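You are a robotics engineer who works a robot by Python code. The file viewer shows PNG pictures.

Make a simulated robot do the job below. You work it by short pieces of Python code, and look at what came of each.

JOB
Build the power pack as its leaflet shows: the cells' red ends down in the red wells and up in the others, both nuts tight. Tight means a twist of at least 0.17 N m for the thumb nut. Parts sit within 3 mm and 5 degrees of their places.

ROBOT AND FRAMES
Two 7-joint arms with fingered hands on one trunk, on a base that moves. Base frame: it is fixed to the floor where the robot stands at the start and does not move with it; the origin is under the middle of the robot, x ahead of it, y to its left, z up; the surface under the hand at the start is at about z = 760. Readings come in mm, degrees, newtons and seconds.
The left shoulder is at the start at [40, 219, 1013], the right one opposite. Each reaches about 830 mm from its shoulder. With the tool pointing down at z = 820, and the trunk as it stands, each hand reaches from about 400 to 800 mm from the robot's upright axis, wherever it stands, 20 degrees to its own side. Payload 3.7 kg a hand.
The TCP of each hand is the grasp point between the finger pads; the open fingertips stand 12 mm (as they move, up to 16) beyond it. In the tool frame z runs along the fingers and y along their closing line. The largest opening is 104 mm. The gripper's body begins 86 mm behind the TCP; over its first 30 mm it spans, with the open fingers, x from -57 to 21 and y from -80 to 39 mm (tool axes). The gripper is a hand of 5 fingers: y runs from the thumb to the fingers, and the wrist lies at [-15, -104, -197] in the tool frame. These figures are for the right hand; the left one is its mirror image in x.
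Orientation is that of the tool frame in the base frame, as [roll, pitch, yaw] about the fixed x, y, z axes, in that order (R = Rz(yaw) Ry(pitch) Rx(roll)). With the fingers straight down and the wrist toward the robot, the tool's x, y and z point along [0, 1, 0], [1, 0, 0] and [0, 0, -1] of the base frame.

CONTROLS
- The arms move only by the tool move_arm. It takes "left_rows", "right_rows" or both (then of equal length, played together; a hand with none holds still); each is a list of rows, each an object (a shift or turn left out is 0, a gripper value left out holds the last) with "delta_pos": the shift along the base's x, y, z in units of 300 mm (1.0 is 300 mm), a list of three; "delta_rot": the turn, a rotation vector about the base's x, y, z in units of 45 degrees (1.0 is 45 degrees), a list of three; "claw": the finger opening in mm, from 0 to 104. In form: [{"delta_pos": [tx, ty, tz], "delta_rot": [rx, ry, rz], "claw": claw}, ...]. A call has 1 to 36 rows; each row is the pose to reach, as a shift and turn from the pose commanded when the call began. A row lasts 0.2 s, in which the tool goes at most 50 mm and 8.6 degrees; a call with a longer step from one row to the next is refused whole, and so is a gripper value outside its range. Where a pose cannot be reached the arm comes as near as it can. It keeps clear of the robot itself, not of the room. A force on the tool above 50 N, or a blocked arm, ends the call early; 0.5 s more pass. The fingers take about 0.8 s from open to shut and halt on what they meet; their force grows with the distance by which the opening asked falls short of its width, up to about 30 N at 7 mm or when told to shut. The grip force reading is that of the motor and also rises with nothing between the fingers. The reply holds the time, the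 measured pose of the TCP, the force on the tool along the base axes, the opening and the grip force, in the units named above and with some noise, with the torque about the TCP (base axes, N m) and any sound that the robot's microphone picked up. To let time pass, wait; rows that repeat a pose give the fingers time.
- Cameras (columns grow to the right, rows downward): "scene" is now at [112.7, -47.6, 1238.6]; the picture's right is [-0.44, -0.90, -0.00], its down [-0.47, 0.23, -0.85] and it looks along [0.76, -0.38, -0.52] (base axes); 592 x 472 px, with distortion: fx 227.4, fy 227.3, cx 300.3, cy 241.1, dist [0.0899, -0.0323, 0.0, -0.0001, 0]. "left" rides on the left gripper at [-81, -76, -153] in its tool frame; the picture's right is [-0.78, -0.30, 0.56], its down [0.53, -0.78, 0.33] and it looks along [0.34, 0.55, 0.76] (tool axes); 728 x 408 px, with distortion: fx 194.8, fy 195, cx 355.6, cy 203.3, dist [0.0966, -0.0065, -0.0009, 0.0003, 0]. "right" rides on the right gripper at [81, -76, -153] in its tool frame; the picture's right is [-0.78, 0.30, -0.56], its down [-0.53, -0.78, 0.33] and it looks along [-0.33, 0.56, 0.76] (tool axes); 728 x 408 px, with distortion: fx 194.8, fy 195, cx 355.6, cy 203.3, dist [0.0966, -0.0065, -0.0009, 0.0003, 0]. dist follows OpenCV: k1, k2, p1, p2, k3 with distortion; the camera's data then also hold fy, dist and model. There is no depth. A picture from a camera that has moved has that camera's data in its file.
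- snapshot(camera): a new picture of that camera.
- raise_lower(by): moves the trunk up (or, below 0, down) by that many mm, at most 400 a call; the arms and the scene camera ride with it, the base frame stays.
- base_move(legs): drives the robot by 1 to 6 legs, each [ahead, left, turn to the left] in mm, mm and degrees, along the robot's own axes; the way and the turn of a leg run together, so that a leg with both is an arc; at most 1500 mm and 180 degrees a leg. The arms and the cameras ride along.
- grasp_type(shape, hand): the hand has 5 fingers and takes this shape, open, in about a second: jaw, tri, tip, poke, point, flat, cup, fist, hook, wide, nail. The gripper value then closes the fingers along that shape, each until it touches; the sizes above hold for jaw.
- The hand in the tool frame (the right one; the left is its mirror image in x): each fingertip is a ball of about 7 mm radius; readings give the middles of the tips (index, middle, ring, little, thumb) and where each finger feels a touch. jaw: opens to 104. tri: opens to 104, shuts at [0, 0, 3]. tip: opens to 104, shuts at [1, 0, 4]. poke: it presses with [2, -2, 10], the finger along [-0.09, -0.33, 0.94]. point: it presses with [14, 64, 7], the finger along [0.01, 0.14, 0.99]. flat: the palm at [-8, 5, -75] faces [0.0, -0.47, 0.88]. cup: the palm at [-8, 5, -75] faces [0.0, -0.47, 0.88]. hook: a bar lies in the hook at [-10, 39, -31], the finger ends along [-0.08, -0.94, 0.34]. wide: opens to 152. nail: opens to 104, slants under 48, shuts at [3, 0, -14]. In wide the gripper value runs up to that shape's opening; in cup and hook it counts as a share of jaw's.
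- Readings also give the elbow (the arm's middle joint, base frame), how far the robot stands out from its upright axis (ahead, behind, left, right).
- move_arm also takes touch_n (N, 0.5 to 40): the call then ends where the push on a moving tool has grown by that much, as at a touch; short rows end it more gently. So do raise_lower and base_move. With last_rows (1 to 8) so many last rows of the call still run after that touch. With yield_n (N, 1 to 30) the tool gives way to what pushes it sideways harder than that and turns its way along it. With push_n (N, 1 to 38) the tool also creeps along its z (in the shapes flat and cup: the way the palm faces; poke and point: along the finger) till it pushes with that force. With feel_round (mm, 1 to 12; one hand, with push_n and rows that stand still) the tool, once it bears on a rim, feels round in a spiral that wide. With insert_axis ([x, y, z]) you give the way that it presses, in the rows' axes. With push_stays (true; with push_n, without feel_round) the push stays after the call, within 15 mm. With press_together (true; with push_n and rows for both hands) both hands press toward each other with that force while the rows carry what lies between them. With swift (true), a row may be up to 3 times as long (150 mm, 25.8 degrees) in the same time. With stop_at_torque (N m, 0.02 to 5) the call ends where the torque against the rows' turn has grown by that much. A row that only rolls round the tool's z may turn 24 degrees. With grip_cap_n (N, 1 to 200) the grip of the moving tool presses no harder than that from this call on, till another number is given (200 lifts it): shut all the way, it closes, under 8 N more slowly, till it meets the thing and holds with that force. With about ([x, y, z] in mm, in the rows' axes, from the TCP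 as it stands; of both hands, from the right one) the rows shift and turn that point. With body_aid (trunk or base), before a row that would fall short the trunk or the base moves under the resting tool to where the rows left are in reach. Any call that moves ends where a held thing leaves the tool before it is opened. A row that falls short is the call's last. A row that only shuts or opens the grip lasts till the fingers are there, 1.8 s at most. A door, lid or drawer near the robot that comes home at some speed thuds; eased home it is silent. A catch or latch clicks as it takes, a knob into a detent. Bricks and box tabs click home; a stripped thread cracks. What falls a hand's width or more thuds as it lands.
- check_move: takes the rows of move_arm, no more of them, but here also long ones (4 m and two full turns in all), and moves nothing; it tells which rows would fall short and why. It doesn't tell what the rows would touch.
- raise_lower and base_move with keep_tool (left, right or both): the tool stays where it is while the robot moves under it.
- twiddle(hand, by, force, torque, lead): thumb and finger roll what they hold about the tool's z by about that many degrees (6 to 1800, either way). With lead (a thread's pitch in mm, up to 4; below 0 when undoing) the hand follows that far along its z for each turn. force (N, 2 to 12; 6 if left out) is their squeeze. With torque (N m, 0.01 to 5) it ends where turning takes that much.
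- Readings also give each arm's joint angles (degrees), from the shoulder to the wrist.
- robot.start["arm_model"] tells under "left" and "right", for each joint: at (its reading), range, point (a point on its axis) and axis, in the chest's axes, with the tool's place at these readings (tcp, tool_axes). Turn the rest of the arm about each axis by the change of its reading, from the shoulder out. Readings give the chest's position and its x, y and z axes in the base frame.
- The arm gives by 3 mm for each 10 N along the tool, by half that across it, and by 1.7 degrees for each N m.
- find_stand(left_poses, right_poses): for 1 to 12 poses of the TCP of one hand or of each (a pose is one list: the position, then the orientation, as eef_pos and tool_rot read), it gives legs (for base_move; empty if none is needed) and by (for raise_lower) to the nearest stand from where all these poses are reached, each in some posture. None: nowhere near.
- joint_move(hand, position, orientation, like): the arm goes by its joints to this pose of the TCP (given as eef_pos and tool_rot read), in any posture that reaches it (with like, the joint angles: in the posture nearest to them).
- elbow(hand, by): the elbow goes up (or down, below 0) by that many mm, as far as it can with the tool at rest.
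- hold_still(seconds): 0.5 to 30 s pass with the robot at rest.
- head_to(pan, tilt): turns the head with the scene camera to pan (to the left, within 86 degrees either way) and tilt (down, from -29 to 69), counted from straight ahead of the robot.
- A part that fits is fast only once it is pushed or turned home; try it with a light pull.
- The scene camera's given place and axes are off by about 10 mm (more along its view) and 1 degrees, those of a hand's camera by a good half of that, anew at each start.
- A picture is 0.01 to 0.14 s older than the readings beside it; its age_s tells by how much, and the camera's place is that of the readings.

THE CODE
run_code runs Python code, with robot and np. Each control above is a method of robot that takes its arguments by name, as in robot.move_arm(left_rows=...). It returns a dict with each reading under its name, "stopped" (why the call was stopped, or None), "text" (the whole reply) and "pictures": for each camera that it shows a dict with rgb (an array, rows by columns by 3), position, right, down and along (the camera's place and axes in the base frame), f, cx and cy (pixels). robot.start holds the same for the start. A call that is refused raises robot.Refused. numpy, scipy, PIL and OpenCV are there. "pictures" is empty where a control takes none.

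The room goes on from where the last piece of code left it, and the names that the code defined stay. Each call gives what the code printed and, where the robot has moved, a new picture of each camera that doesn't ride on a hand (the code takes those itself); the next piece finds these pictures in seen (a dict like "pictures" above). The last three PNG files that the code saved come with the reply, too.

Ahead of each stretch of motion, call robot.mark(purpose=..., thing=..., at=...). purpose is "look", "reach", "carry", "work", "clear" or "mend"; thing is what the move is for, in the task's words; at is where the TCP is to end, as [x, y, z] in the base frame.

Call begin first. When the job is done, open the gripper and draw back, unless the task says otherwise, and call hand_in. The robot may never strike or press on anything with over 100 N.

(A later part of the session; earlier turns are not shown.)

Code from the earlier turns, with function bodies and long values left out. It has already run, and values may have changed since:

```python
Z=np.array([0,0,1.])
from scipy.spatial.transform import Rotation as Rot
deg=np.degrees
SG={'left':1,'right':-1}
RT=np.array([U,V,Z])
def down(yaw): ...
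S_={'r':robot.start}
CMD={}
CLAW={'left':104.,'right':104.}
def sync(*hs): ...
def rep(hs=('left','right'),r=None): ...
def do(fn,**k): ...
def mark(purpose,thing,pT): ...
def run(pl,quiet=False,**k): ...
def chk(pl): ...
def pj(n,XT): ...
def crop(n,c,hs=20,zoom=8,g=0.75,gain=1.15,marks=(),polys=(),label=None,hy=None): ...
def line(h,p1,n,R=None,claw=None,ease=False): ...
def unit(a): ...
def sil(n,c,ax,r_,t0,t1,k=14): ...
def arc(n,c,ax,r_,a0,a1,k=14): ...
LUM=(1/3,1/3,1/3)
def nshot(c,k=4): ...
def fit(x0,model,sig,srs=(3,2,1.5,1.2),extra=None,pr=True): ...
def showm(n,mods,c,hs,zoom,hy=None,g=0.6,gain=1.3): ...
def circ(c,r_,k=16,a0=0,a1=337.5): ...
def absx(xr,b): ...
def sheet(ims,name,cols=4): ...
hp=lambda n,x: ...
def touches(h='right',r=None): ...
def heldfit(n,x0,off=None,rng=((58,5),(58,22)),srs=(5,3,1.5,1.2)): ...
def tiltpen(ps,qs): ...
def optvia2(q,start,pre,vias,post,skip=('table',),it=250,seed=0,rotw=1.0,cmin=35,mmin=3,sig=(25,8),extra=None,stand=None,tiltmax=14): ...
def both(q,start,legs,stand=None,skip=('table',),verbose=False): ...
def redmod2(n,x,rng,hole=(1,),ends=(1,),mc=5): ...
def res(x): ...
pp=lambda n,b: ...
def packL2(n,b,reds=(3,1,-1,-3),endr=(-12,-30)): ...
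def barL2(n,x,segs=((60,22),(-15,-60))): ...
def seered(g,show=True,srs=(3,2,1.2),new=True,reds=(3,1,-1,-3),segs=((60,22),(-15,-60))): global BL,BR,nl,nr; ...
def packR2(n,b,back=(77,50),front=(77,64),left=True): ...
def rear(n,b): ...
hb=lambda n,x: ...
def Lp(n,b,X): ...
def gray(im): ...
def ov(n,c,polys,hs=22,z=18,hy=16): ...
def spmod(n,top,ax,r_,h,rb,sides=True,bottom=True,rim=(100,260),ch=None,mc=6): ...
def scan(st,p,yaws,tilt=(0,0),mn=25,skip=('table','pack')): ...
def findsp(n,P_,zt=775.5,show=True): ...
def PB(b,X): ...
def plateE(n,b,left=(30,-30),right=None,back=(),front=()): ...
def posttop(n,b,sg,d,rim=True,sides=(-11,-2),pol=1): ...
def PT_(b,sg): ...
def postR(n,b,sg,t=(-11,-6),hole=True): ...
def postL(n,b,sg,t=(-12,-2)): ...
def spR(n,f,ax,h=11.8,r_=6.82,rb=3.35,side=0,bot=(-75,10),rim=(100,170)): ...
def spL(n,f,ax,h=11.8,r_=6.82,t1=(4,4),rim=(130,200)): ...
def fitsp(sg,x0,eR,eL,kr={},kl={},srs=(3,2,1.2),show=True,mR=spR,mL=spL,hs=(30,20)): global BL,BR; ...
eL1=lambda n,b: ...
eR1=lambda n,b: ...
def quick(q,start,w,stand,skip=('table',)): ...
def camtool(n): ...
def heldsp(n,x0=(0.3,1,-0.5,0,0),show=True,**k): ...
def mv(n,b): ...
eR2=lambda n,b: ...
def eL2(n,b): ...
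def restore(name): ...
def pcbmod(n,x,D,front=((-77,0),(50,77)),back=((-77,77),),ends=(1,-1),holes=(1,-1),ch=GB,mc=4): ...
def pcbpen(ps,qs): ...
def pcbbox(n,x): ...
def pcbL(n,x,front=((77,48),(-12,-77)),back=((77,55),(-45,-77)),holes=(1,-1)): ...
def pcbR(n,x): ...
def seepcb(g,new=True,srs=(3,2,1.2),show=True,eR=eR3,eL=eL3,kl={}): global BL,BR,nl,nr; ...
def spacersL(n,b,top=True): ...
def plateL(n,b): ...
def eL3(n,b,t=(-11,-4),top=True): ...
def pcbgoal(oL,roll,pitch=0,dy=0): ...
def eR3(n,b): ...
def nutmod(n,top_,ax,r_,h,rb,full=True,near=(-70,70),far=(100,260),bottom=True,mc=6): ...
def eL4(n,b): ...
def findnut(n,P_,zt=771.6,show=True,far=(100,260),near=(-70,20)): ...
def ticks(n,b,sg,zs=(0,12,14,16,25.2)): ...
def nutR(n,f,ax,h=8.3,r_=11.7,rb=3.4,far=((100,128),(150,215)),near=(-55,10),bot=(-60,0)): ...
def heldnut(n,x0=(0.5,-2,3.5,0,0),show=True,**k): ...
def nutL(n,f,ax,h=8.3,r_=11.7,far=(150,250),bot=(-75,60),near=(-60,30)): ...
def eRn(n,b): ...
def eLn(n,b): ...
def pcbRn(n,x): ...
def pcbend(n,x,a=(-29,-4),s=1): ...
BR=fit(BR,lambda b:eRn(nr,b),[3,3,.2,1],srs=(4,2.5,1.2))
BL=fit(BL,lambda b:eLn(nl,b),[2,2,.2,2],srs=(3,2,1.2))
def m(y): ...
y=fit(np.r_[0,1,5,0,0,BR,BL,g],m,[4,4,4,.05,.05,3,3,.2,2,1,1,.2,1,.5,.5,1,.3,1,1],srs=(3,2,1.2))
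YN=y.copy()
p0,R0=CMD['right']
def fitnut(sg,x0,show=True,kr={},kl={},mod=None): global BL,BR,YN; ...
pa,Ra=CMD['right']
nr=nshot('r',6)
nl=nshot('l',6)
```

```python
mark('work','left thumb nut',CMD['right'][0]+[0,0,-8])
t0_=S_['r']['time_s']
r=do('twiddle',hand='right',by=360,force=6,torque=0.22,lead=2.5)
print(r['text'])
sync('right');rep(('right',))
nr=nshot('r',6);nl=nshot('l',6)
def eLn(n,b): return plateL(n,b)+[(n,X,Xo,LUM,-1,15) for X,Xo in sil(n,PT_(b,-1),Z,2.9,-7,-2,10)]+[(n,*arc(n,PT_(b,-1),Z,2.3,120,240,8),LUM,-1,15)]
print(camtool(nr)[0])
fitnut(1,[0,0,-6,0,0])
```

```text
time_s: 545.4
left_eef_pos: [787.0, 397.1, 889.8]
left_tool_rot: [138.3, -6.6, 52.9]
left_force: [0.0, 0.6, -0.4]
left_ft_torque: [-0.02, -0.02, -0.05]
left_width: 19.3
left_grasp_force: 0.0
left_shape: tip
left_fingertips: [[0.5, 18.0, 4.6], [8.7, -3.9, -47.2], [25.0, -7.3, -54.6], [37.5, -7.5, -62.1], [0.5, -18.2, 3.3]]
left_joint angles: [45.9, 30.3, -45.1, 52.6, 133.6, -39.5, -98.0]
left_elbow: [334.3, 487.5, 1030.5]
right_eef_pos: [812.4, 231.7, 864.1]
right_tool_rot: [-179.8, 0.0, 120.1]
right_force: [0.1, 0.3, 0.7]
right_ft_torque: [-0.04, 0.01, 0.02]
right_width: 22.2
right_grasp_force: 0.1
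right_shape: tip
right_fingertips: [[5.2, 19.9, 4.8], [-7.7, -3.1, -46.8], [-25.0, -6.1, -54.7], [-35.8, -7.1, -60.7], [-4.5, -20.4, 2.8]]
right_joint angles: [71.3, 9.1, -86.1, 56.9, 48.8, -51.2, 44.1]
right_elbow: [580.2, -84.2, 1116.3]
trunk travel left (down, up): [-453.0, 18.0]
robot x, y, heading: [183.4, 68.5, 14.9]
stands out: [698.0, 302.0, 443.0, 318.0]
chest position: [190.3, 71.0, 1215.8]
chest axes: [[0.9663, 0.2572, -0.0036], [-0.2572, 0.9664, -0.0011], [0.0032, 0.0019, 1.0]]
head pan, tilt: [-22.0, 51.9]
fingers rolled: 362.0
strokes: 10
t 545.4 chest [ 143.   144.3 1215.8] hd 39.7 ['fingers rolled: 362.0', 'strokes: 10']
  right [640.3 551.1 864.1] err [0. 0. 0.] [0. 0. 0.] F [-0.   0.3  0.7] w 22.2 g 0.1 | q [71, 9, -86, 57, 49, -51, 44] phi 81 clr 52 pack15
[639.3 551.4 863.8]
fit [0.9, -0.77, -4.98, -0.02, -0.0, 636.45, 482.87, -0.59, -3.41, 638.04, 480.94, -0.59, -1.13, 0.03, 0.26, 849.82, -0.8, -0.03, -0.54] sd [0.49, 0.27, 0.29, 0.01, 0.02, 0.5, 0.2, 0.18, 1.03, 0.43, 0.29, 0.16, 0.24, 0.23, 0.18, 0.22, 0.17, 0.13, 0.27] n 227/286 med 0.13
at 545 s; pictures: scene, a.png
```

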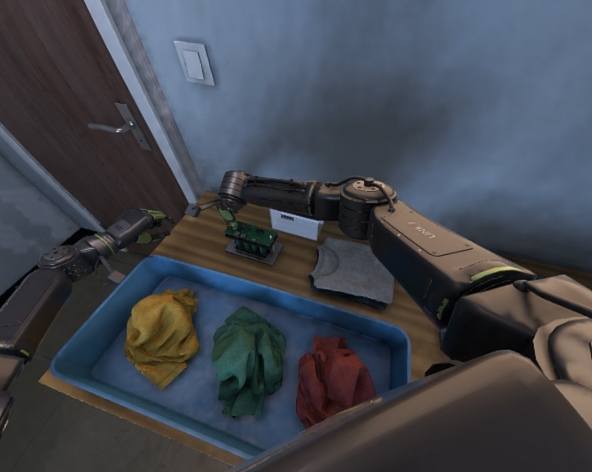

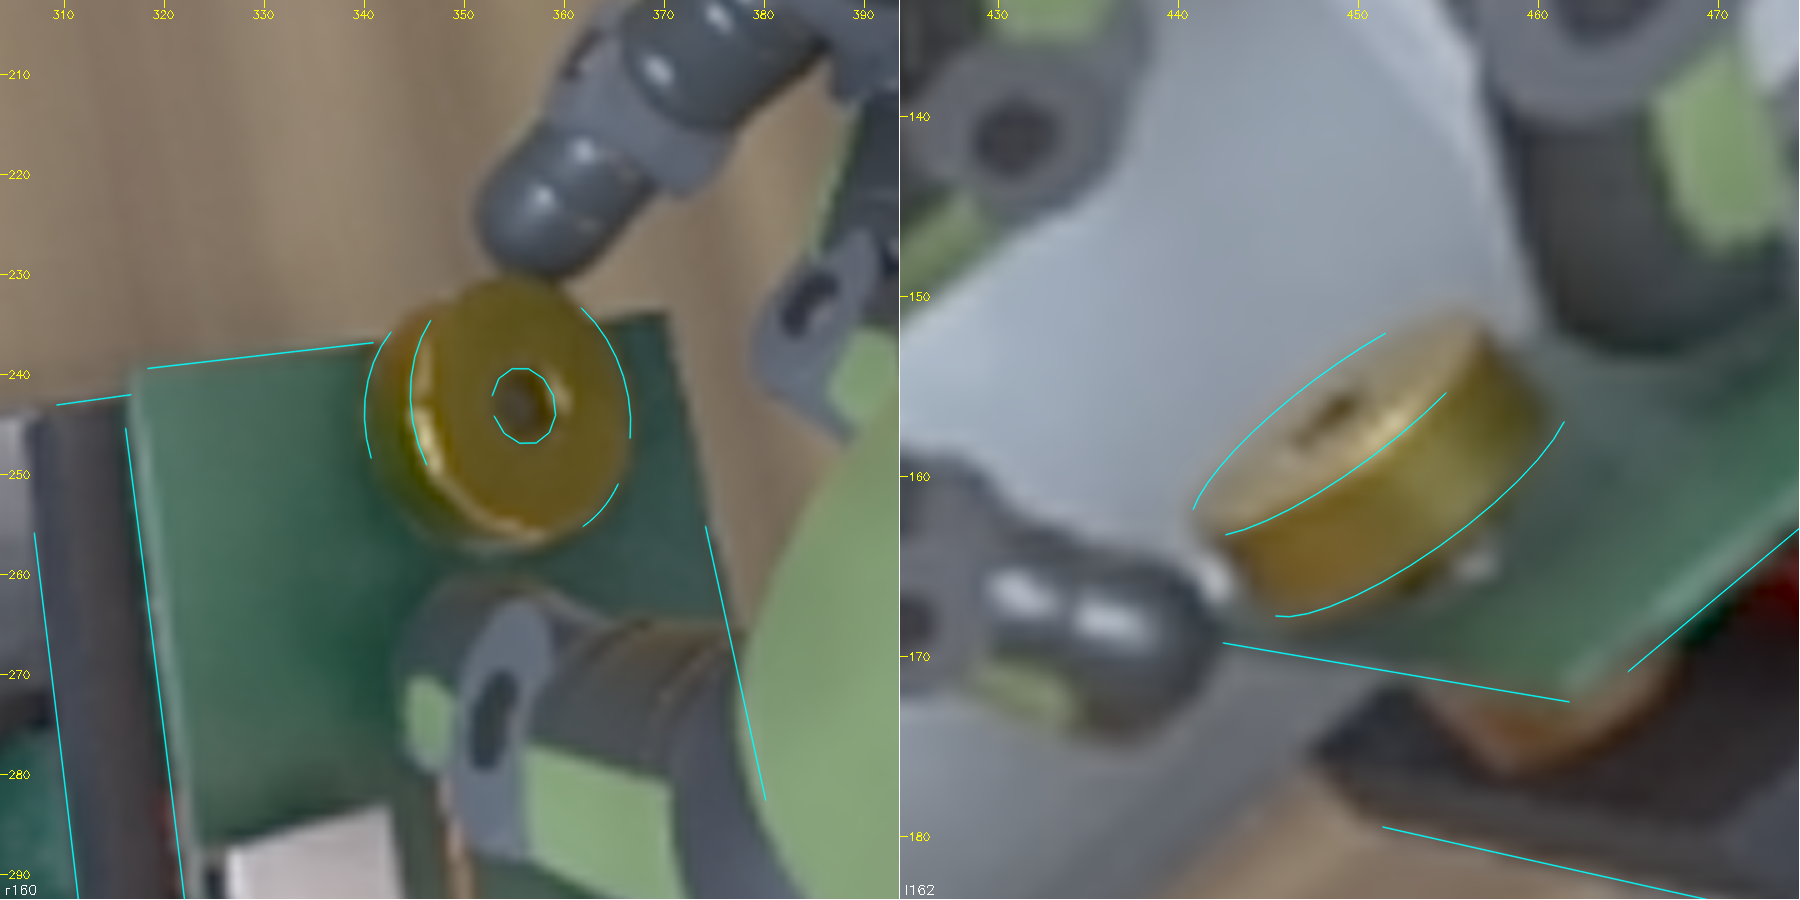

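```python
nl=nshot('l',12)
c=pj(nl,PT_(BL,1))[0]+[2,2]
mk=[pj(nl,PT_(BL,1)+[0,0,-k])[0] for k in (0,5,11.2)]
sheet([crop(n,c,16,19,g=.6,gain=1.1) for n in ('l159','l160','l161')]+[crop(nl,c,16,19,g=.6,gain=1.1),crop(nl,c,16,19,g=.6,gain=1.1,polys=[pj(nl,circ(PT_(BL,1)+[0,0,-11.2],2.9,24,0,360)[0]),pj(nl,circ(PT_(BL,1)+[0,0,-8],6,24,0,360)[0])])],'a.png',3)
```

```text
at 545 s; pictures: a.png
```

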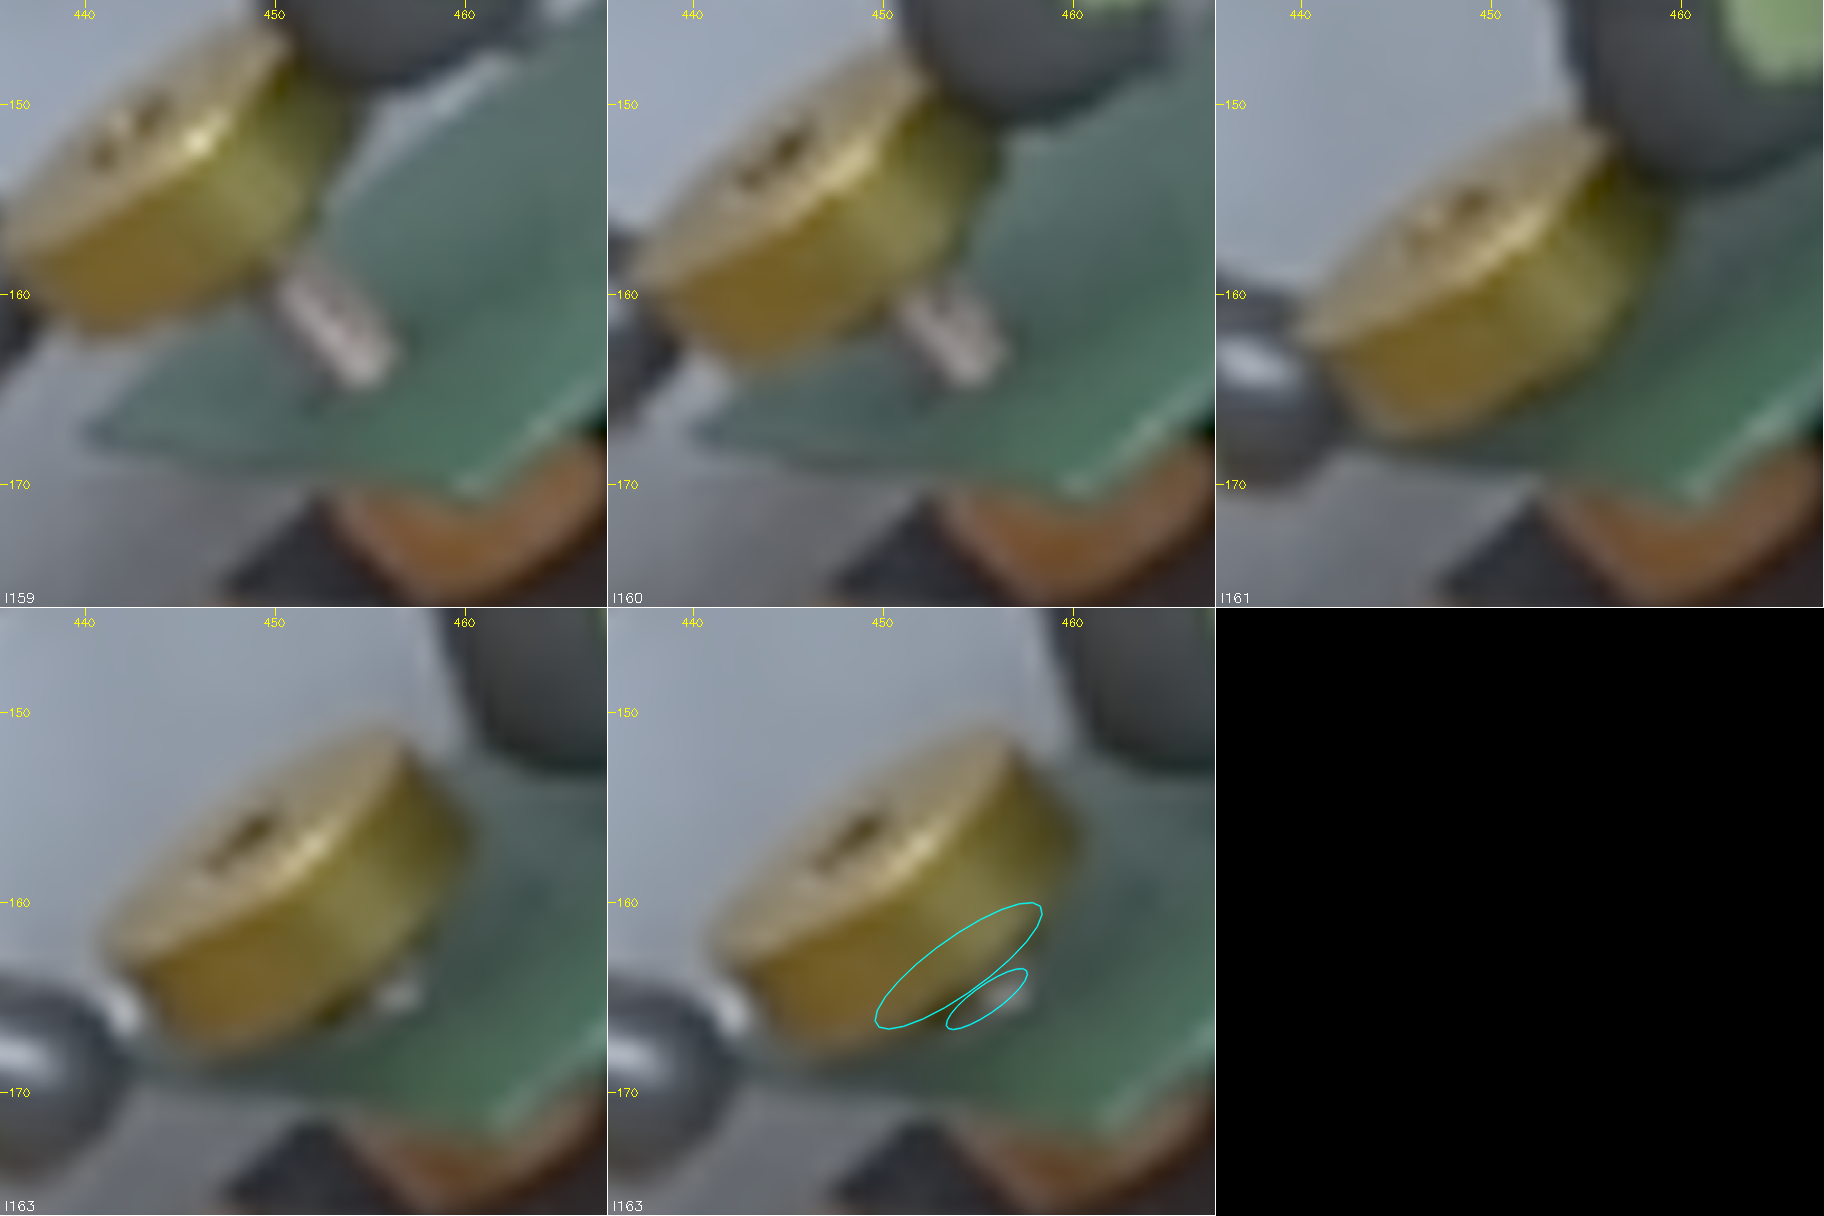

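```python
r=do('twiddle',hand='right',by=1260,force=6,torque=0.24,lead=0.5)
print('\n'.join(l for l in r['text'].split('\n') if not l.startswith('left')))
sync('right');rep(('right',))
nr=nshot('r',6);nl=nshot('l',8)
print(camtool(nr)[0])
fitnut(1,[0.5,-0.5,-7,0,0])
```

```text
time_s: 626.8
right_eef_pos: [811.3, 228.7, 860.0]
right_tool_rot: [-179.6, -0.1, 75.9]
right_force: [-1.9, 0.1, 0.2]
right_mean force: [-0.38, 0.01, 1.5]
right_ft_torque: [0.01, 0.03, -0.03]
right_width: 47.0
right_grasp_force: 0.0
right_shape: tip
right_fingertips: [[0.0, 29.9, 4.4], [-9.6, -4.1, -47.5], [-24.9, -7.5, -55.9], [-36.3, -8.3, -61.6], [0.5, -33.3, 3.5]]
right_touch: [-, -, -, -, [-3.6, -35.0, 10.5]]
right_joint angles: [67.8, -5.3, -77.6, 42.7, 27.8, -76.1, 83.1]
right_elbow: [553.7, -10.1, 1103.4]
trunk travel left (down, up): [-456.0, 15.0]
robot x, y, heading: [183.4, 68.5, 14.9]
stands out: [698.0, 300.0, 442.0, 276.0]
chest position: [191.2, 73.1, 1218.1]
chest axes: [[0.9663, 0.2574, -0.0031], [-0.2574, 0.9663, -0.0016], [0.0026, 0.0024, 1.0]]
head pan, tilt: [-22.0, 51.9]
fingers rolled: 1087.0
strokes: 26
t 626.8 chest [ 142.9  146.6 1218.1] hd 39.7 ['left_mean force: [-0.08, -0.07, -0.05]', 'right_mean force: [-0.38, 0.01, 1.5]', 'right_touch: [-, -, -, -, [-3.6, -35.0, 10.5]]', 'fingers rolled: 1087.0', 'strokes: 26']
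  right [640.6 547.9 860. ] err [0. 0. 0.] [0. 0. 0.] F [-1.8 -0.7  0.2] w 47.0 g 0.0 | q [68, -5, -78, 43, 28, -76, 83] phi 69 clr 49 pack15
[639.  547.9 860.9]
fit [-1.71, -0.23, -7.83, -0.02, 0.02, 638.57, 481.71, -0.4, -3.9, 638.64, 482.35, -0.47, -0.73, -0.05, 0.67, 848.97, -0.65, -0.72, -0.2] sd [0.44, 0.3, 0.32, 0.02, 0.02, 0.43, 0.32, 0.19, 0.96, 0.43, 0.3, 0.17, 0.24, 0.27, 0.2, 0.23, 0.18, 0.14, 0.26] n 212/286 med 0.14
at 627 s; pictures: scene, a.png
```

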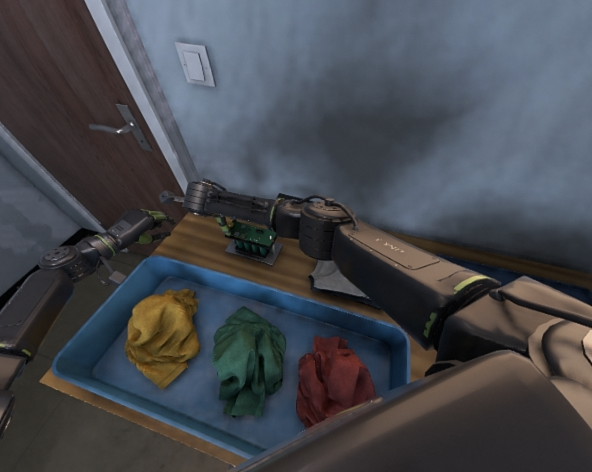

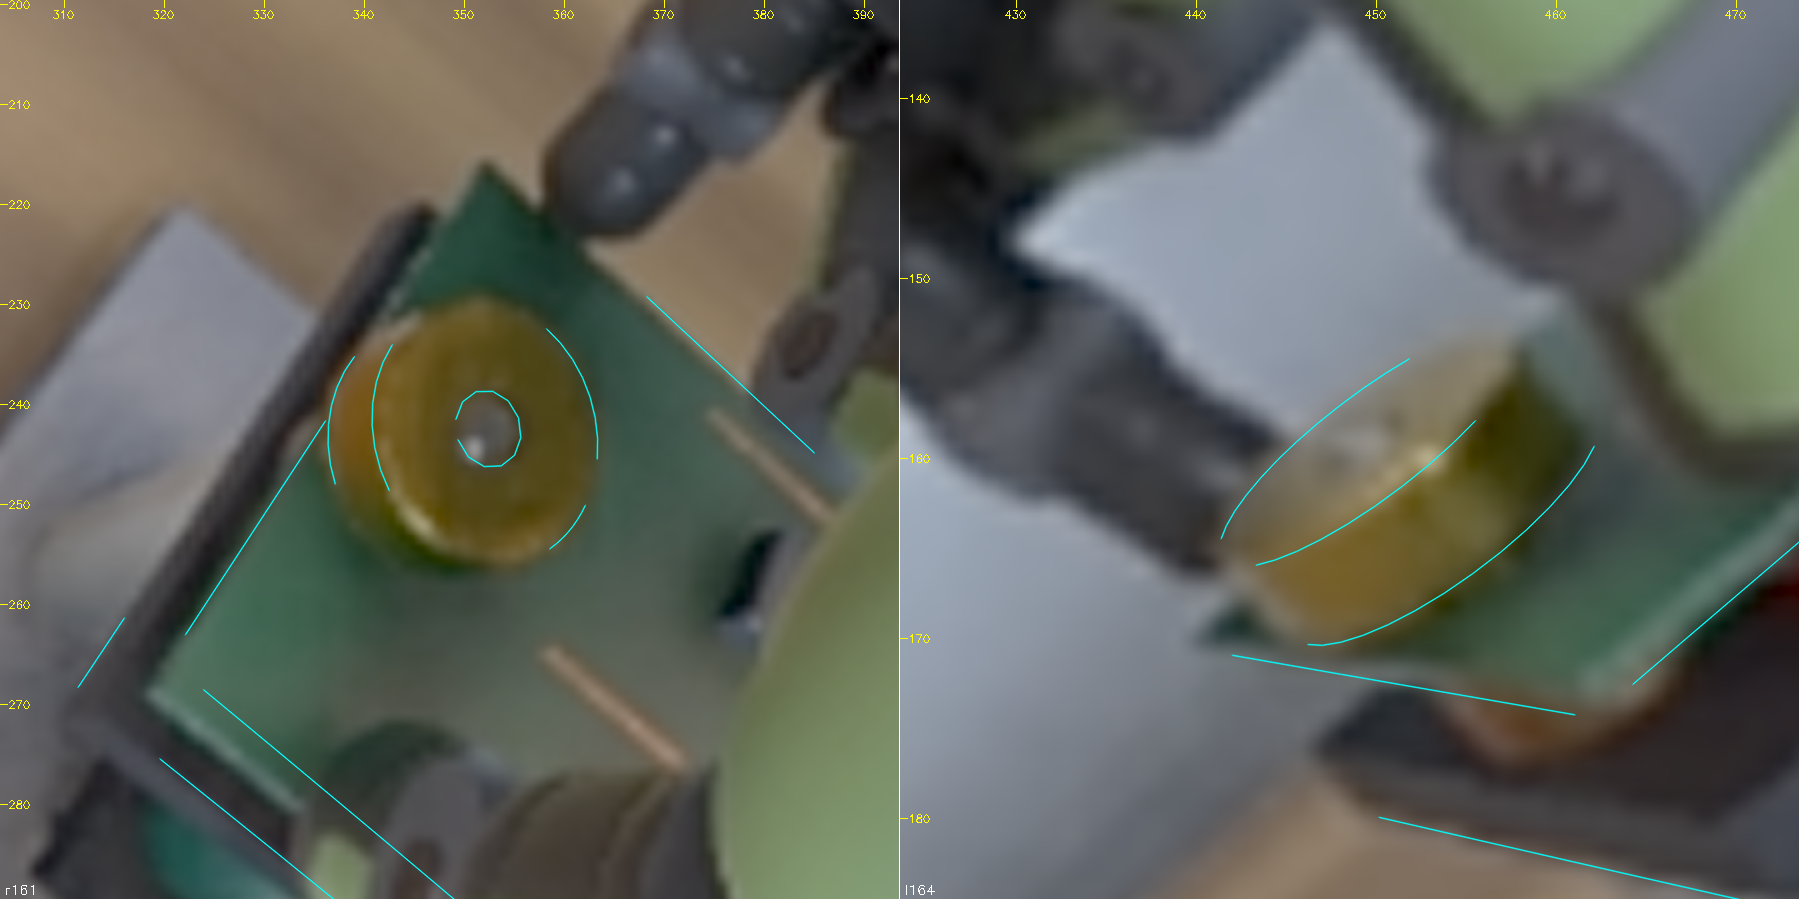

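```python
print(r['text']);print({k:v for k,v in r.items() if k not in('text','pictures') and not k.startswith('left') and not k.startswith('right')})
c=pj(nl,PT_(BL,1))[0]+[8,8]
sheet([crop(n,c,30,15,g=.6,gain=1.1) for n in ('l163',nl)]+[crop(n,pj(n,[636,482,820])[0],75,6,g=.6,gain=1.1) for n in ('l163',nl)],'a.png',2)
```

```text
time_s: 626.8
left_eef_pos: [786.7, 397.1, 889.8]
left_tool_rot: [138.2, -6.7, 53.0]
left_force: [0.5, 0.7, 0.4]
left_mean force: [-0.08, -0.07, -0.05]
left_ft_torque: [-0.02, 0.02, 0.02]
left_width: 19.4
left_grasp_force: 0.0
left_shape: tip
left_fingertips: [[-0.1, 16.6, 3.5], [9.4, -2.9, -46.1], [25.0, -7.3, -54.6], [37.5, -7.5, -62.1], [0.5, -18.2, 3.3]]
left_joint angles: [45.8, 30.0, -45.0, 52.0, 133.7, -39.7, -98.5]
left_elbow: [336.5, 485.0, 1034.9]
right_eef_pos: [811.3, 228.7, 860.0]
right_tool_rot: [-179.6, -0.1, 75.9]
right_force: [-1.9, 0.1, 0.2]
right_mean force: [-0.38, 0.01, 1.5]
right_ft_torque: [0.01, 0.03, -0.03]
right_width: 47.0
right_grasp_force: 0.0
right_shape: tip
right_fingertips: [[0.0, 29.9, 4.4], [-9.6, -4.1, -47.5], [-24.9, -7.5, -55.9], [-36.3, -8.3, -61.6], [0.5, -33.3, 3.5]]
right_touch: [-, -, -, -, [-3.6, -35.0, 10.5]]
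right_joint angles: [67.8, -5.3, -77.6, 42.7, 27.8, -76.1, 83.1]
right_elbow: [553.7, -10.1, 1103.4]
trunk travel left (down, up): [-456.0, 15.0]
robot x, y, heading: [183.4, 68.5, 14.9]
stands out: [698.0, 300.0, 442.0, 276.0]
chest position: [191.2, 73.1, 1218.1]
chest axes: [[0.9663, 0.2574, -0.0031], [-0.2574, 0.9663, -0.0016], [0.0026, 0.0024, 1.0]]
head pan, tilt: [-22.0, 51.9]
fingers rolled: 1087.0
strokes: 26
{'stopped': None, 'time_s': 626.8, 'trunk travel left (down, up)': [-456.0, 15.0], 'robot x, y, heading': [183.4, 68.5, 14.9], 'stands out': [698.0, 300.0, 442.0, 276.0], 'chest position': [191.2, 73.1, 1218.1], 'chest axes': [[0.9663, 0.2574, -0.0031], [-0.2574, 0.9663, -0.0016], [0.0026, 0.0024, 1.0]], 'head pan, tilt': [-22.0, 51.9], 'fingers rolled': 1087.0, 'strokes': 26}
at 627 s; pictures: a.png
```

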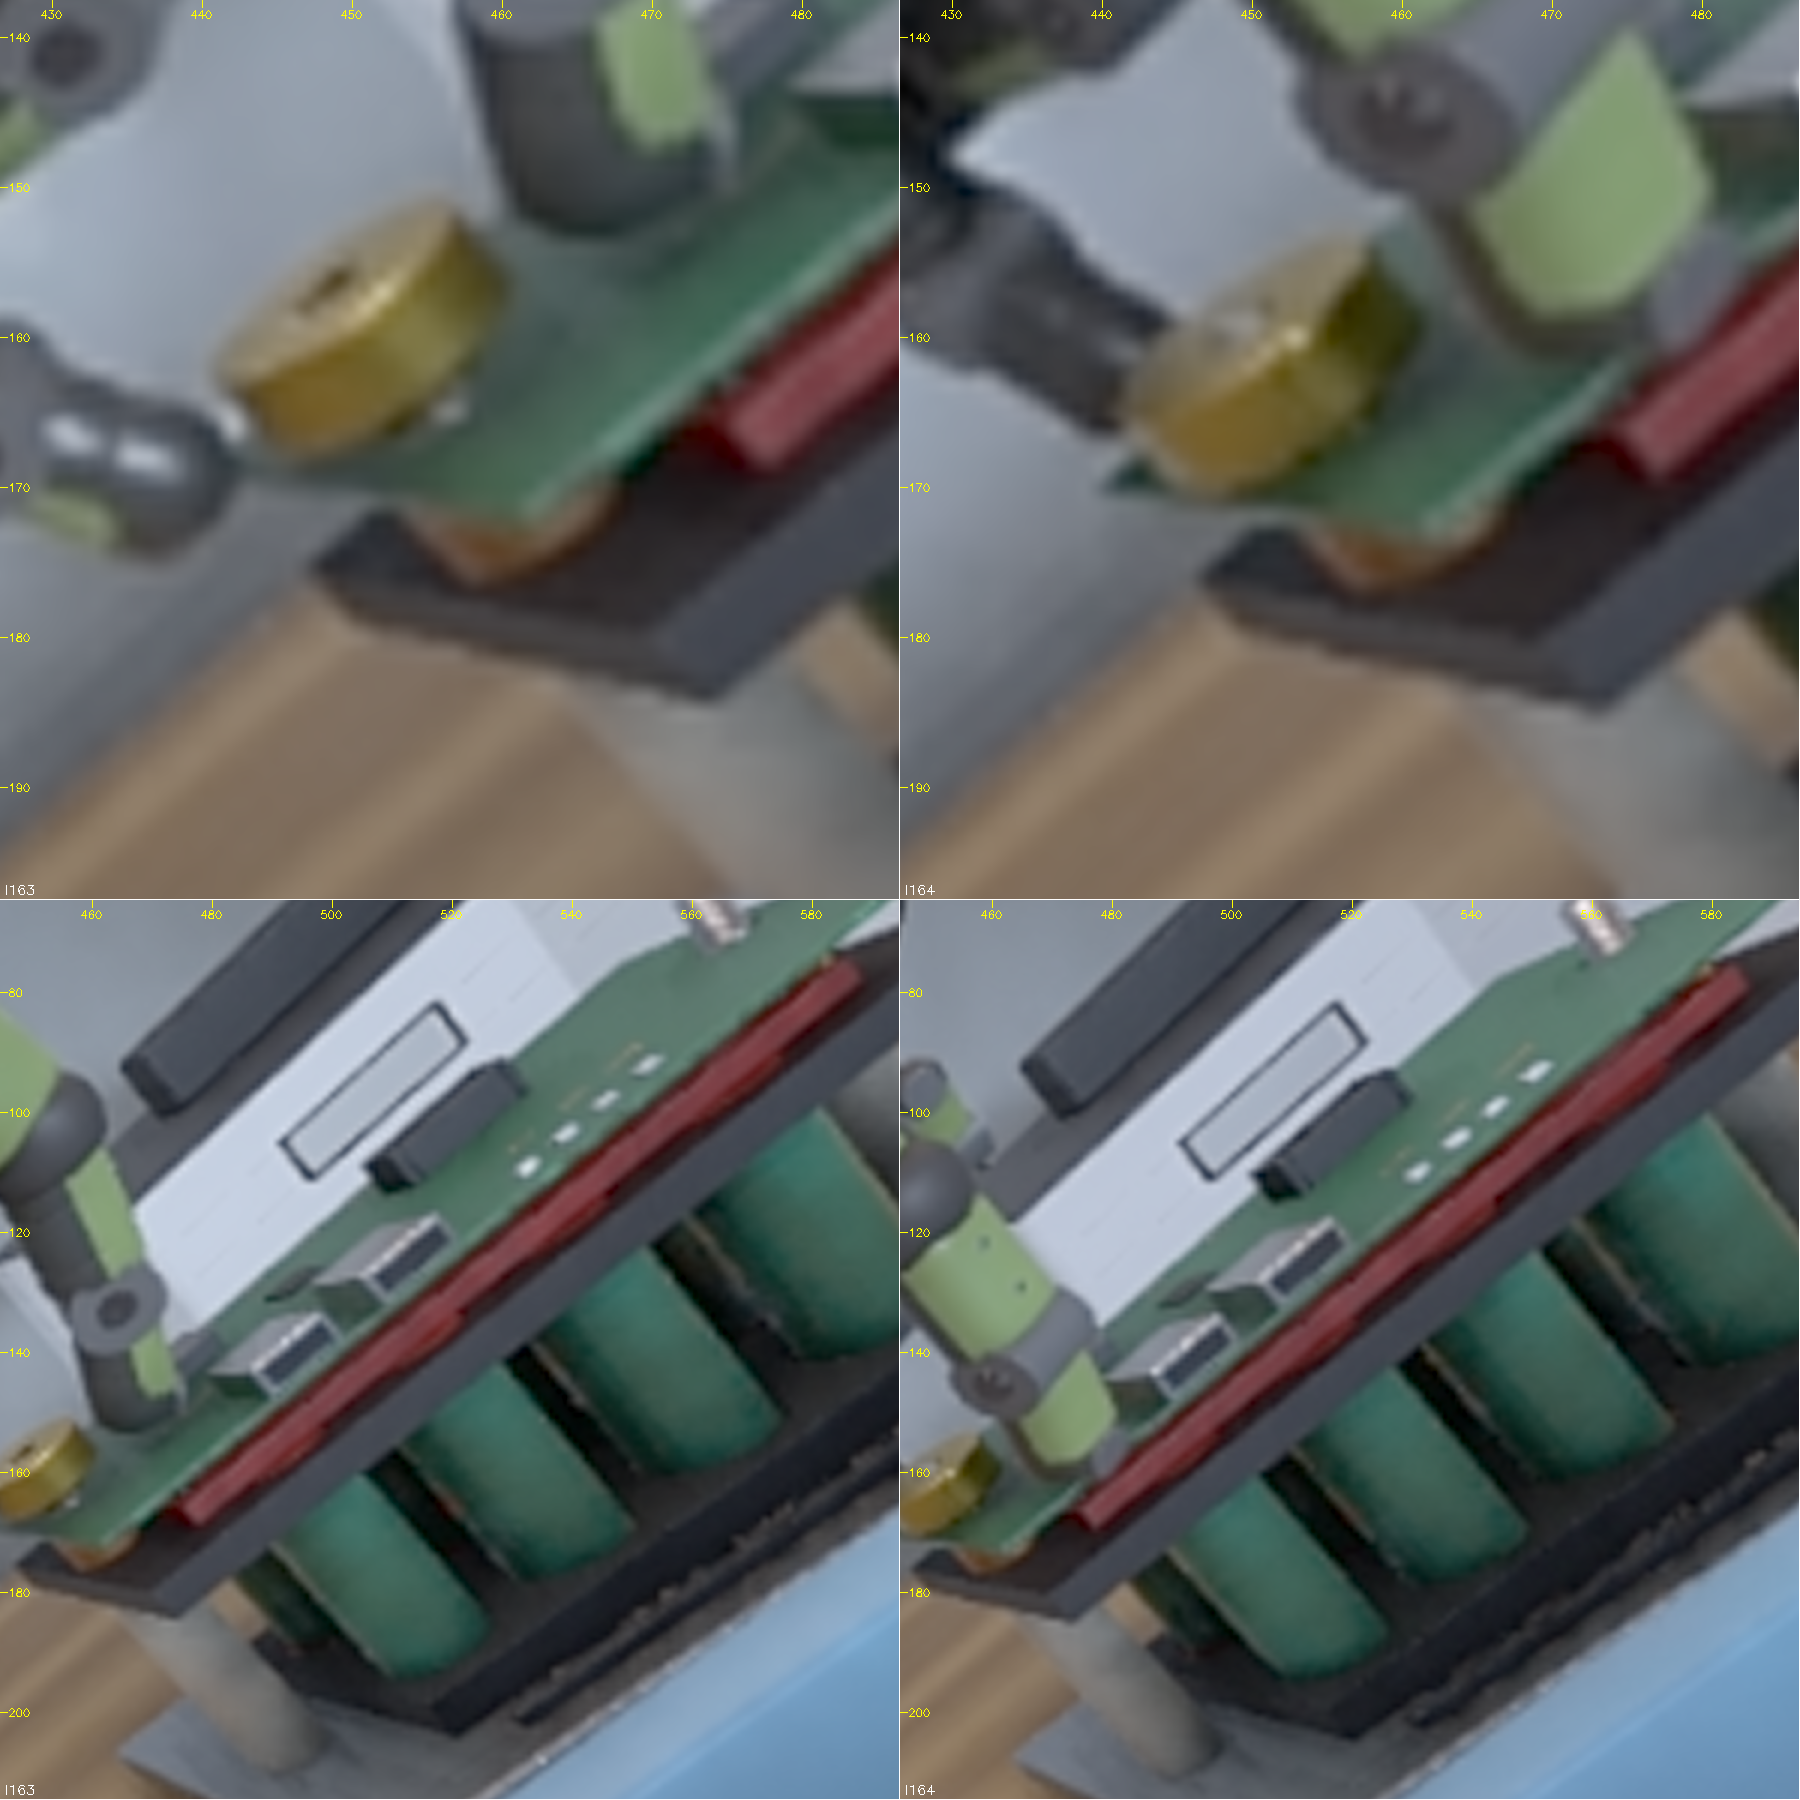

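```python
x=heldnut(nr,x0=(3,-1,0,0,0),far=((100,250),),near=(-60,60),bot=(-60,60))
p,R=camtool(nr);print(p,deg(np.arctan2(R[1,1],R[0,1])),p+R@x[:3],CMD['right'][0])
for n in ('r158','r160'):
    p_,R_=camtool(n);x_=heldnut(n,x0=(2,0,3 if n=='r158' else 0,0,0),show=False);print(n,p_,p_+R_@x_[:3])
```

```text
fit [5.69, -1.56, 0.71, 0.03, 0.03] sd [0.44, 0.46, 0.89, 0.03, 0.03] n 24/36 med 0.16
[639.  547.9 860.9] 10.702952109913554 [636.4 553.2 860.2] [640.6 547.9 860. ]
fit [2.4, 0.27, 3.7, -0.09, -0.08] sd [0.51, 0.43, 0.91, 0.03, 0.02] n 40/44 med 0.16
r158 [639.6 551.1 874.2] [637.8 552.7 870.5]
fit [2.49, -0.52, 0.46, 0.01, 0.07] sd [0.49, 0.49, 0.93, 0.02, 0.03] n 41/44 med 0.12
r160 [639.3 551.4 863.8] [636.9 552.4 863.3]
at 627 s; pictures: a.png
```

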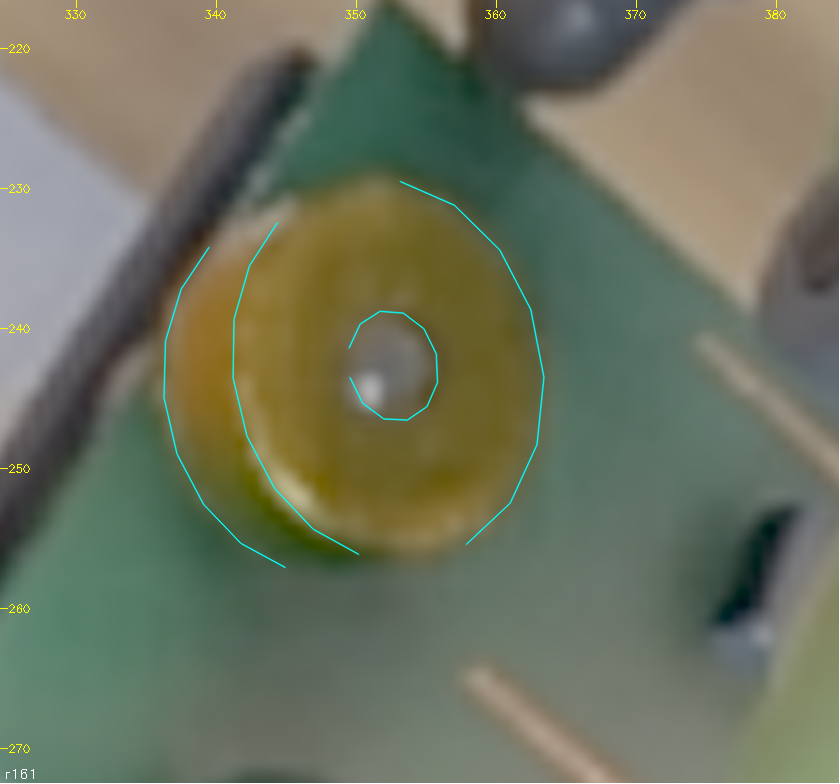

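```python
CLAW['right']=47.
pa,Ra=CMD['right'];pc,Rc=camtool(nr)
goal=pa+np.array([637.7,552.1,862.3])-pc
Rg=down(50)
w=Rot.from_matrix(Rg@Ra.T).as_rotvec()
rows=[]
for t,c,zz in ((0.06,38,1),(0.2,32,1),(0.4,32,1),(0.6,32,1),(0.8,32,1),(0.94,32,1),(1,32,1)):
    p_=pa+(goal-pa)*min(1,t*1.6);p_[2]=goal[2]+0.3
    rows.append((p_,Rot.from_rotvec(w*t).as_matrix()@Ra,c))
pl={'right':rows};chk(pl)
mark('work','left thumb nut',goal)
r=run(pl)
nr=nshot('r',6);nl=nshot('l',6)
x=heldnut(nr,x0=(1,0,1.5,0,0),far=((100,128),(150,250)),near=(-60,40),bot=(-60,30))
p,R=camtool(nr);print(p,p+R@x[:3],touches())
```

```text
7 rows; every row is in reach
t 628.5 chest [ 142.9  144.8 1219.3] hd 39.7 ["right joints allow a turn about the tool's z of: [50.0, -50.0]"]
  right [638.1 551.6 862.7] err [-1.2 -0.5  1. ] [ 0.2 -0.1 -0.1] F [-0.8 -0.4  0. ] w 32.9 g 0.0 | q [68, 8, -81, 57, 42, -55, 48] phi 75 clr 52 pack15
Traceback (most recent call last):
  File "code422", line 14, in <module>
    x=heldnut(nr,x0=(1,0,1.5,0,0),far=((100,128),(150,250)),near=(-60,40),bot=(-60,30))
  File "code407", line 12, in heldnut
    p,R=camtool(n)
        ~~~~~~~^^^
  File "code377", line 5, in camtool
    c=cal(n);R=RT@np.array([c[a] for a in ('right','down','along')]).T@CT_R.T;return B2T(c['position'])-R@CT_p,R
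  File "code29", line 6, in cal
    p=PIC[n];x=CAL[CAMOF(n)] if x is None else x;R=Rot.from_matrix(Rc(p).T).as_matrix()
                                                                   ~~^^^
TypeError: 'numpy.ndarray' object is not callable
at 629 s; pictures: scene
```

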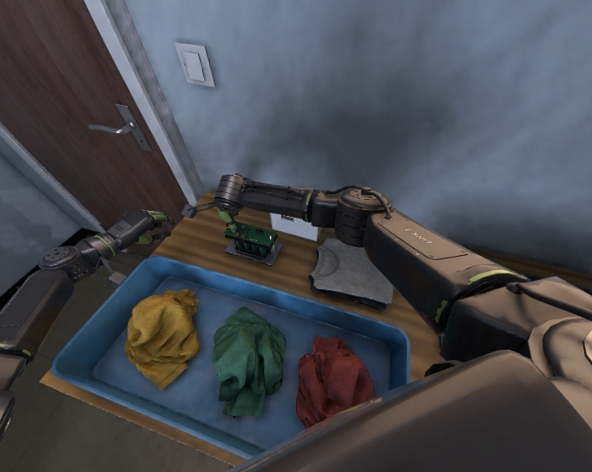

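```python
print(restore('Rc'))
import types
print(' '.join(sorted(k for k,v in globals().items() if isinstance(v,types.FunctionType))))
used=set()
def _names(co):
    s=set(co.co_names)
    for c_ in co.co_consts:
        if isinstance(c_,types.CodeType): s|=_names(c_)
    return s
for k,v in list(globals().items()):
    if isinstance(v,types.FunctionType) and v.__globals__ is globals(): used|=_names(v.__code__)
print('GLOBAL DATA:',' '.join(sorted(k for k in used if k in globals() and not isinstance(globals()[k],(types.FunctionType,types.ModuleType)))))
x=heldnut(nr,x0=(1,0,1.5,0,0),far=((100,128),(150,250)),near=(-60,40),bot=(-60,30))
p,R=camtool(nr);print(p,p+R@x[:3],touches())
```

```text
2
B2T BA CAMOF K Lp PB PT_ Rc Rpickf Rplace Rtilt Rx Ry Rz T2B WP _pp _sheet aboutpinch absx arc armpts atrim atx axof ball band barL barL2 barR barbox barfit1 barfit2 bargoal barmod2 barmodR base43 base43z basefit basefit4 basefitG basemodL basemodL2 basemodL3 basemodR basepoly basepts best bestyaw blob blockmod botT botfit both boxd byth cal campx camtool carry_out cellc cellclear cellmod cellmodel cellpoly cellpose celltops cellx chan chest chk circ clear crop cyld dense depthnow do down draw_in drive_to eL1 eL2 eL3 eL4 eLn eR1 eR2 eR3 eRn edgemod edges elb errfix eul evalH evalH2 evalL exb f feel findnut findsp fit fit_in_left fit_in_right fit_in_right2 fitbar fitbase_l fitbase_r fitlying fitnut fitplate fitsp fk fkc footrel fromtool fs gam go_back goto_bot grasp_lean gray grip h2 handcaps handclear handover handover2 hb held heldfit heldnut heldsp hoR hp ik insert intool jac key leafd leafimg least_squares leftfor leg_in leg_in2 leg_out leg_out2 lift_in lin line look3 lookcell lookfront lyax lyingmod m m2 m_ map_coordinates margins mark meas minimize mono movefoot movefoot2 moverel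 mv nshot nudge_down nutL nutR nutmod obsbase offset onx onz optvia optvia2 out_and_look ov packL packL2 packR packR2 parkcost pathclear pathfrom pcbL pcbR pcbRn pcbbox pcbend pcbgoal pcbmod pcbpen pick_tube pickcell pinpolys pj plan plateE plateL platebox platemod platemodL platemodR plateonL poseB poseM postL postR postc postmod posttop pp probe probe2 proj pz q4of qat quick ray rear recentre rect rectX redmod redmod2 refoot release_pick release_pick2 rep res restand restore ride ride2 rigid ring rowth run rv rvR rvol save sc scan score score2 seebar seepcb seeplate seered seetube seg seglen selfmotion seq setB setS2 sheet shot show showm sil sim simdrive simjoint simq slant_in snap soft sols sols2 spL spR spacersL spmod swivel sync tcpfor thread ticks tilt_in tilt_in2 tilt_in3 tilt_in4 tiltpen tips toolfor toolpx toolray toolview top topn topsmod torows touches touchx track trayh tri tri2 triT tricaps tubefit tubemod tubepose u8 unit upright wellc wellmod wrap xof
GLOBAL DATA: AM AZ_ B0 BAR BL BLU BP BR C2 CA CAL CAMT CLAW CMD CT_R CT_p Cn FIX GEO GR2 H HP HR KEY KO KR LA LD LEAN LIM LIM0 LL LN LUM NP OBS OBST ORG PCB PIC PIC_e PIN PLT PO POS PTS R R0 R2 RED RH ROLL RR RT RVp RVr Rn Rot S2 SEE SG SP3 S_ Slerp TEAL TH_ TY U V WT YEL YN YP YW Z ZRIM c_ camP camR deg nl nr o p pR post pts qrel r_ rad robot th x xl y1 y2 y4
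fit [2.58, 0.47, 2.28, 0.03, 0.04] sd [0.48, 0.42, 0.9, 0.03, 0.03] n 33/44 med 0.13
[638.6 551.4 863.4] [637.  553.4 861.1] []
at 629 s; pictures: a.png
```

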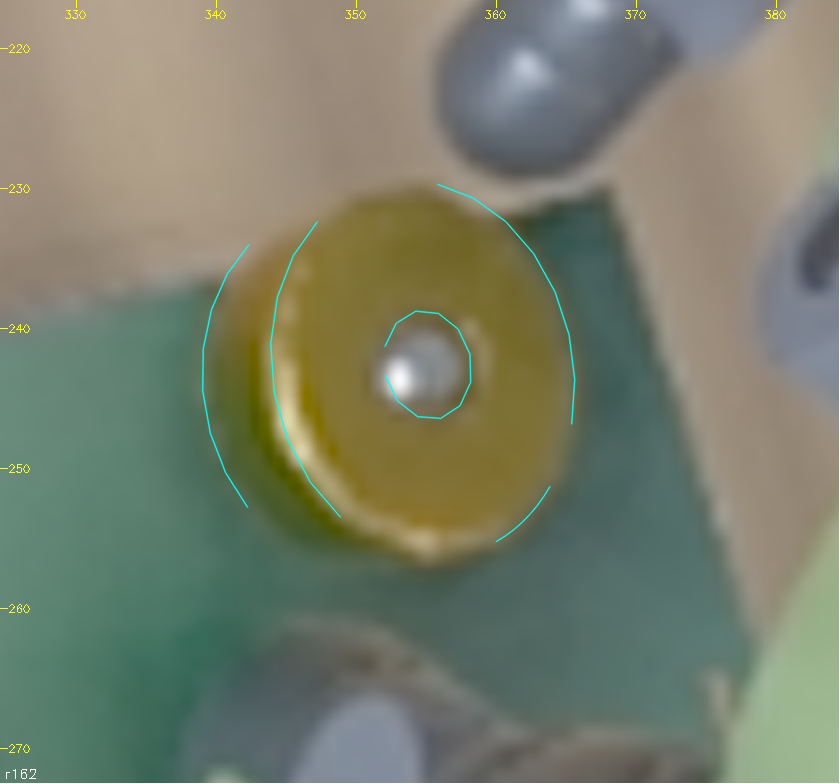

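```python
def tq(k=12):
    T=[];F=[]
    for i in range(k):
        s=robot.snapshot(camera='right');T.append(s.get('right_ft_torque',[np.nan]*3));F.append(s.get('right_force',[np.nan]*3))
    return (RT@np.mean(T,0)).round(3),(np.std(T,0)).round(3),(RT@np.mean(F,0)).round(2)
def step1():
    pa,Ra=CMD['right'];g=pa+Ra@[1.2,0.3,1.6]
    run({'right':[(g,Ra,30),(g,Ra,0),(g,Ra,0),(g,Ra,0)]},grip_cap_n=25)
    print(S_['r']['right_fingertips'],S_['r']['right_ft_torque']);print(tq())
step1()
```

```text
t 630.2 chest [ 143.8  144.8 1219.7] hd 39.7 ['left_mean force: [0.02, 0.16, -0.01]', 'right_mean force: [1.46, -2.68, 1.66]', 'right_touch: [[2.0, 8.7, 3.6], -, -, -, [-0.4, -10.3, 0.5]]', "right joints allow a turn about the tool's z of: [50.0, -50.0]"]
  right [641.2 551.  861.6] err [ 2.7 -2.1  1.5] [ 0.1 -0.1 -0.4] F [ 4.7 -2.1  1.5] w 19.0 g 24.7 | q [68, 8, -81, 56, 41, -55, 49] phi 75 clr 49 pack15
[[1.7, 12.9, 2.6], [-8.6, -3.8, -56.4], [-25.1, -7.5, -63.4], [-35.9, -8.7, -67.5], [-3.7, -14.1, 0.8]] [0.04, -0.02, 0.0]
(array([nan, nan, nan]), array([nan, nan, nan]), array([nan, nan, nan]))
at 630 s; pictures: scene
```

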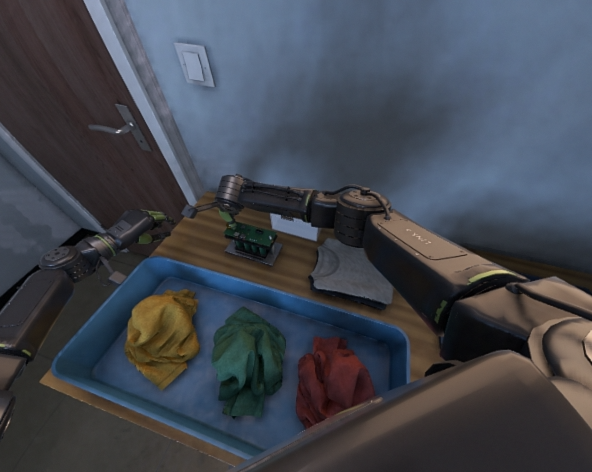

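```python
nr=nshot('r',6);nl=nshot('l',8)
print(robot.snapshot(camera='right').keys())
sheet([crop(nr,(355,245),32,14,g=.6,gain=1.1),crop(nl,pj(nl,PT_(BL,1))[0],25,18,g=.6,gain=1.1)],'a.png',2)
print(camtool(nr)[0])
```

```text
dict_keys(['stopped', 'text', 'taken', 'pictures'])
[641.2 551.8 860.8]
at 630 s; pictures: a.png
```

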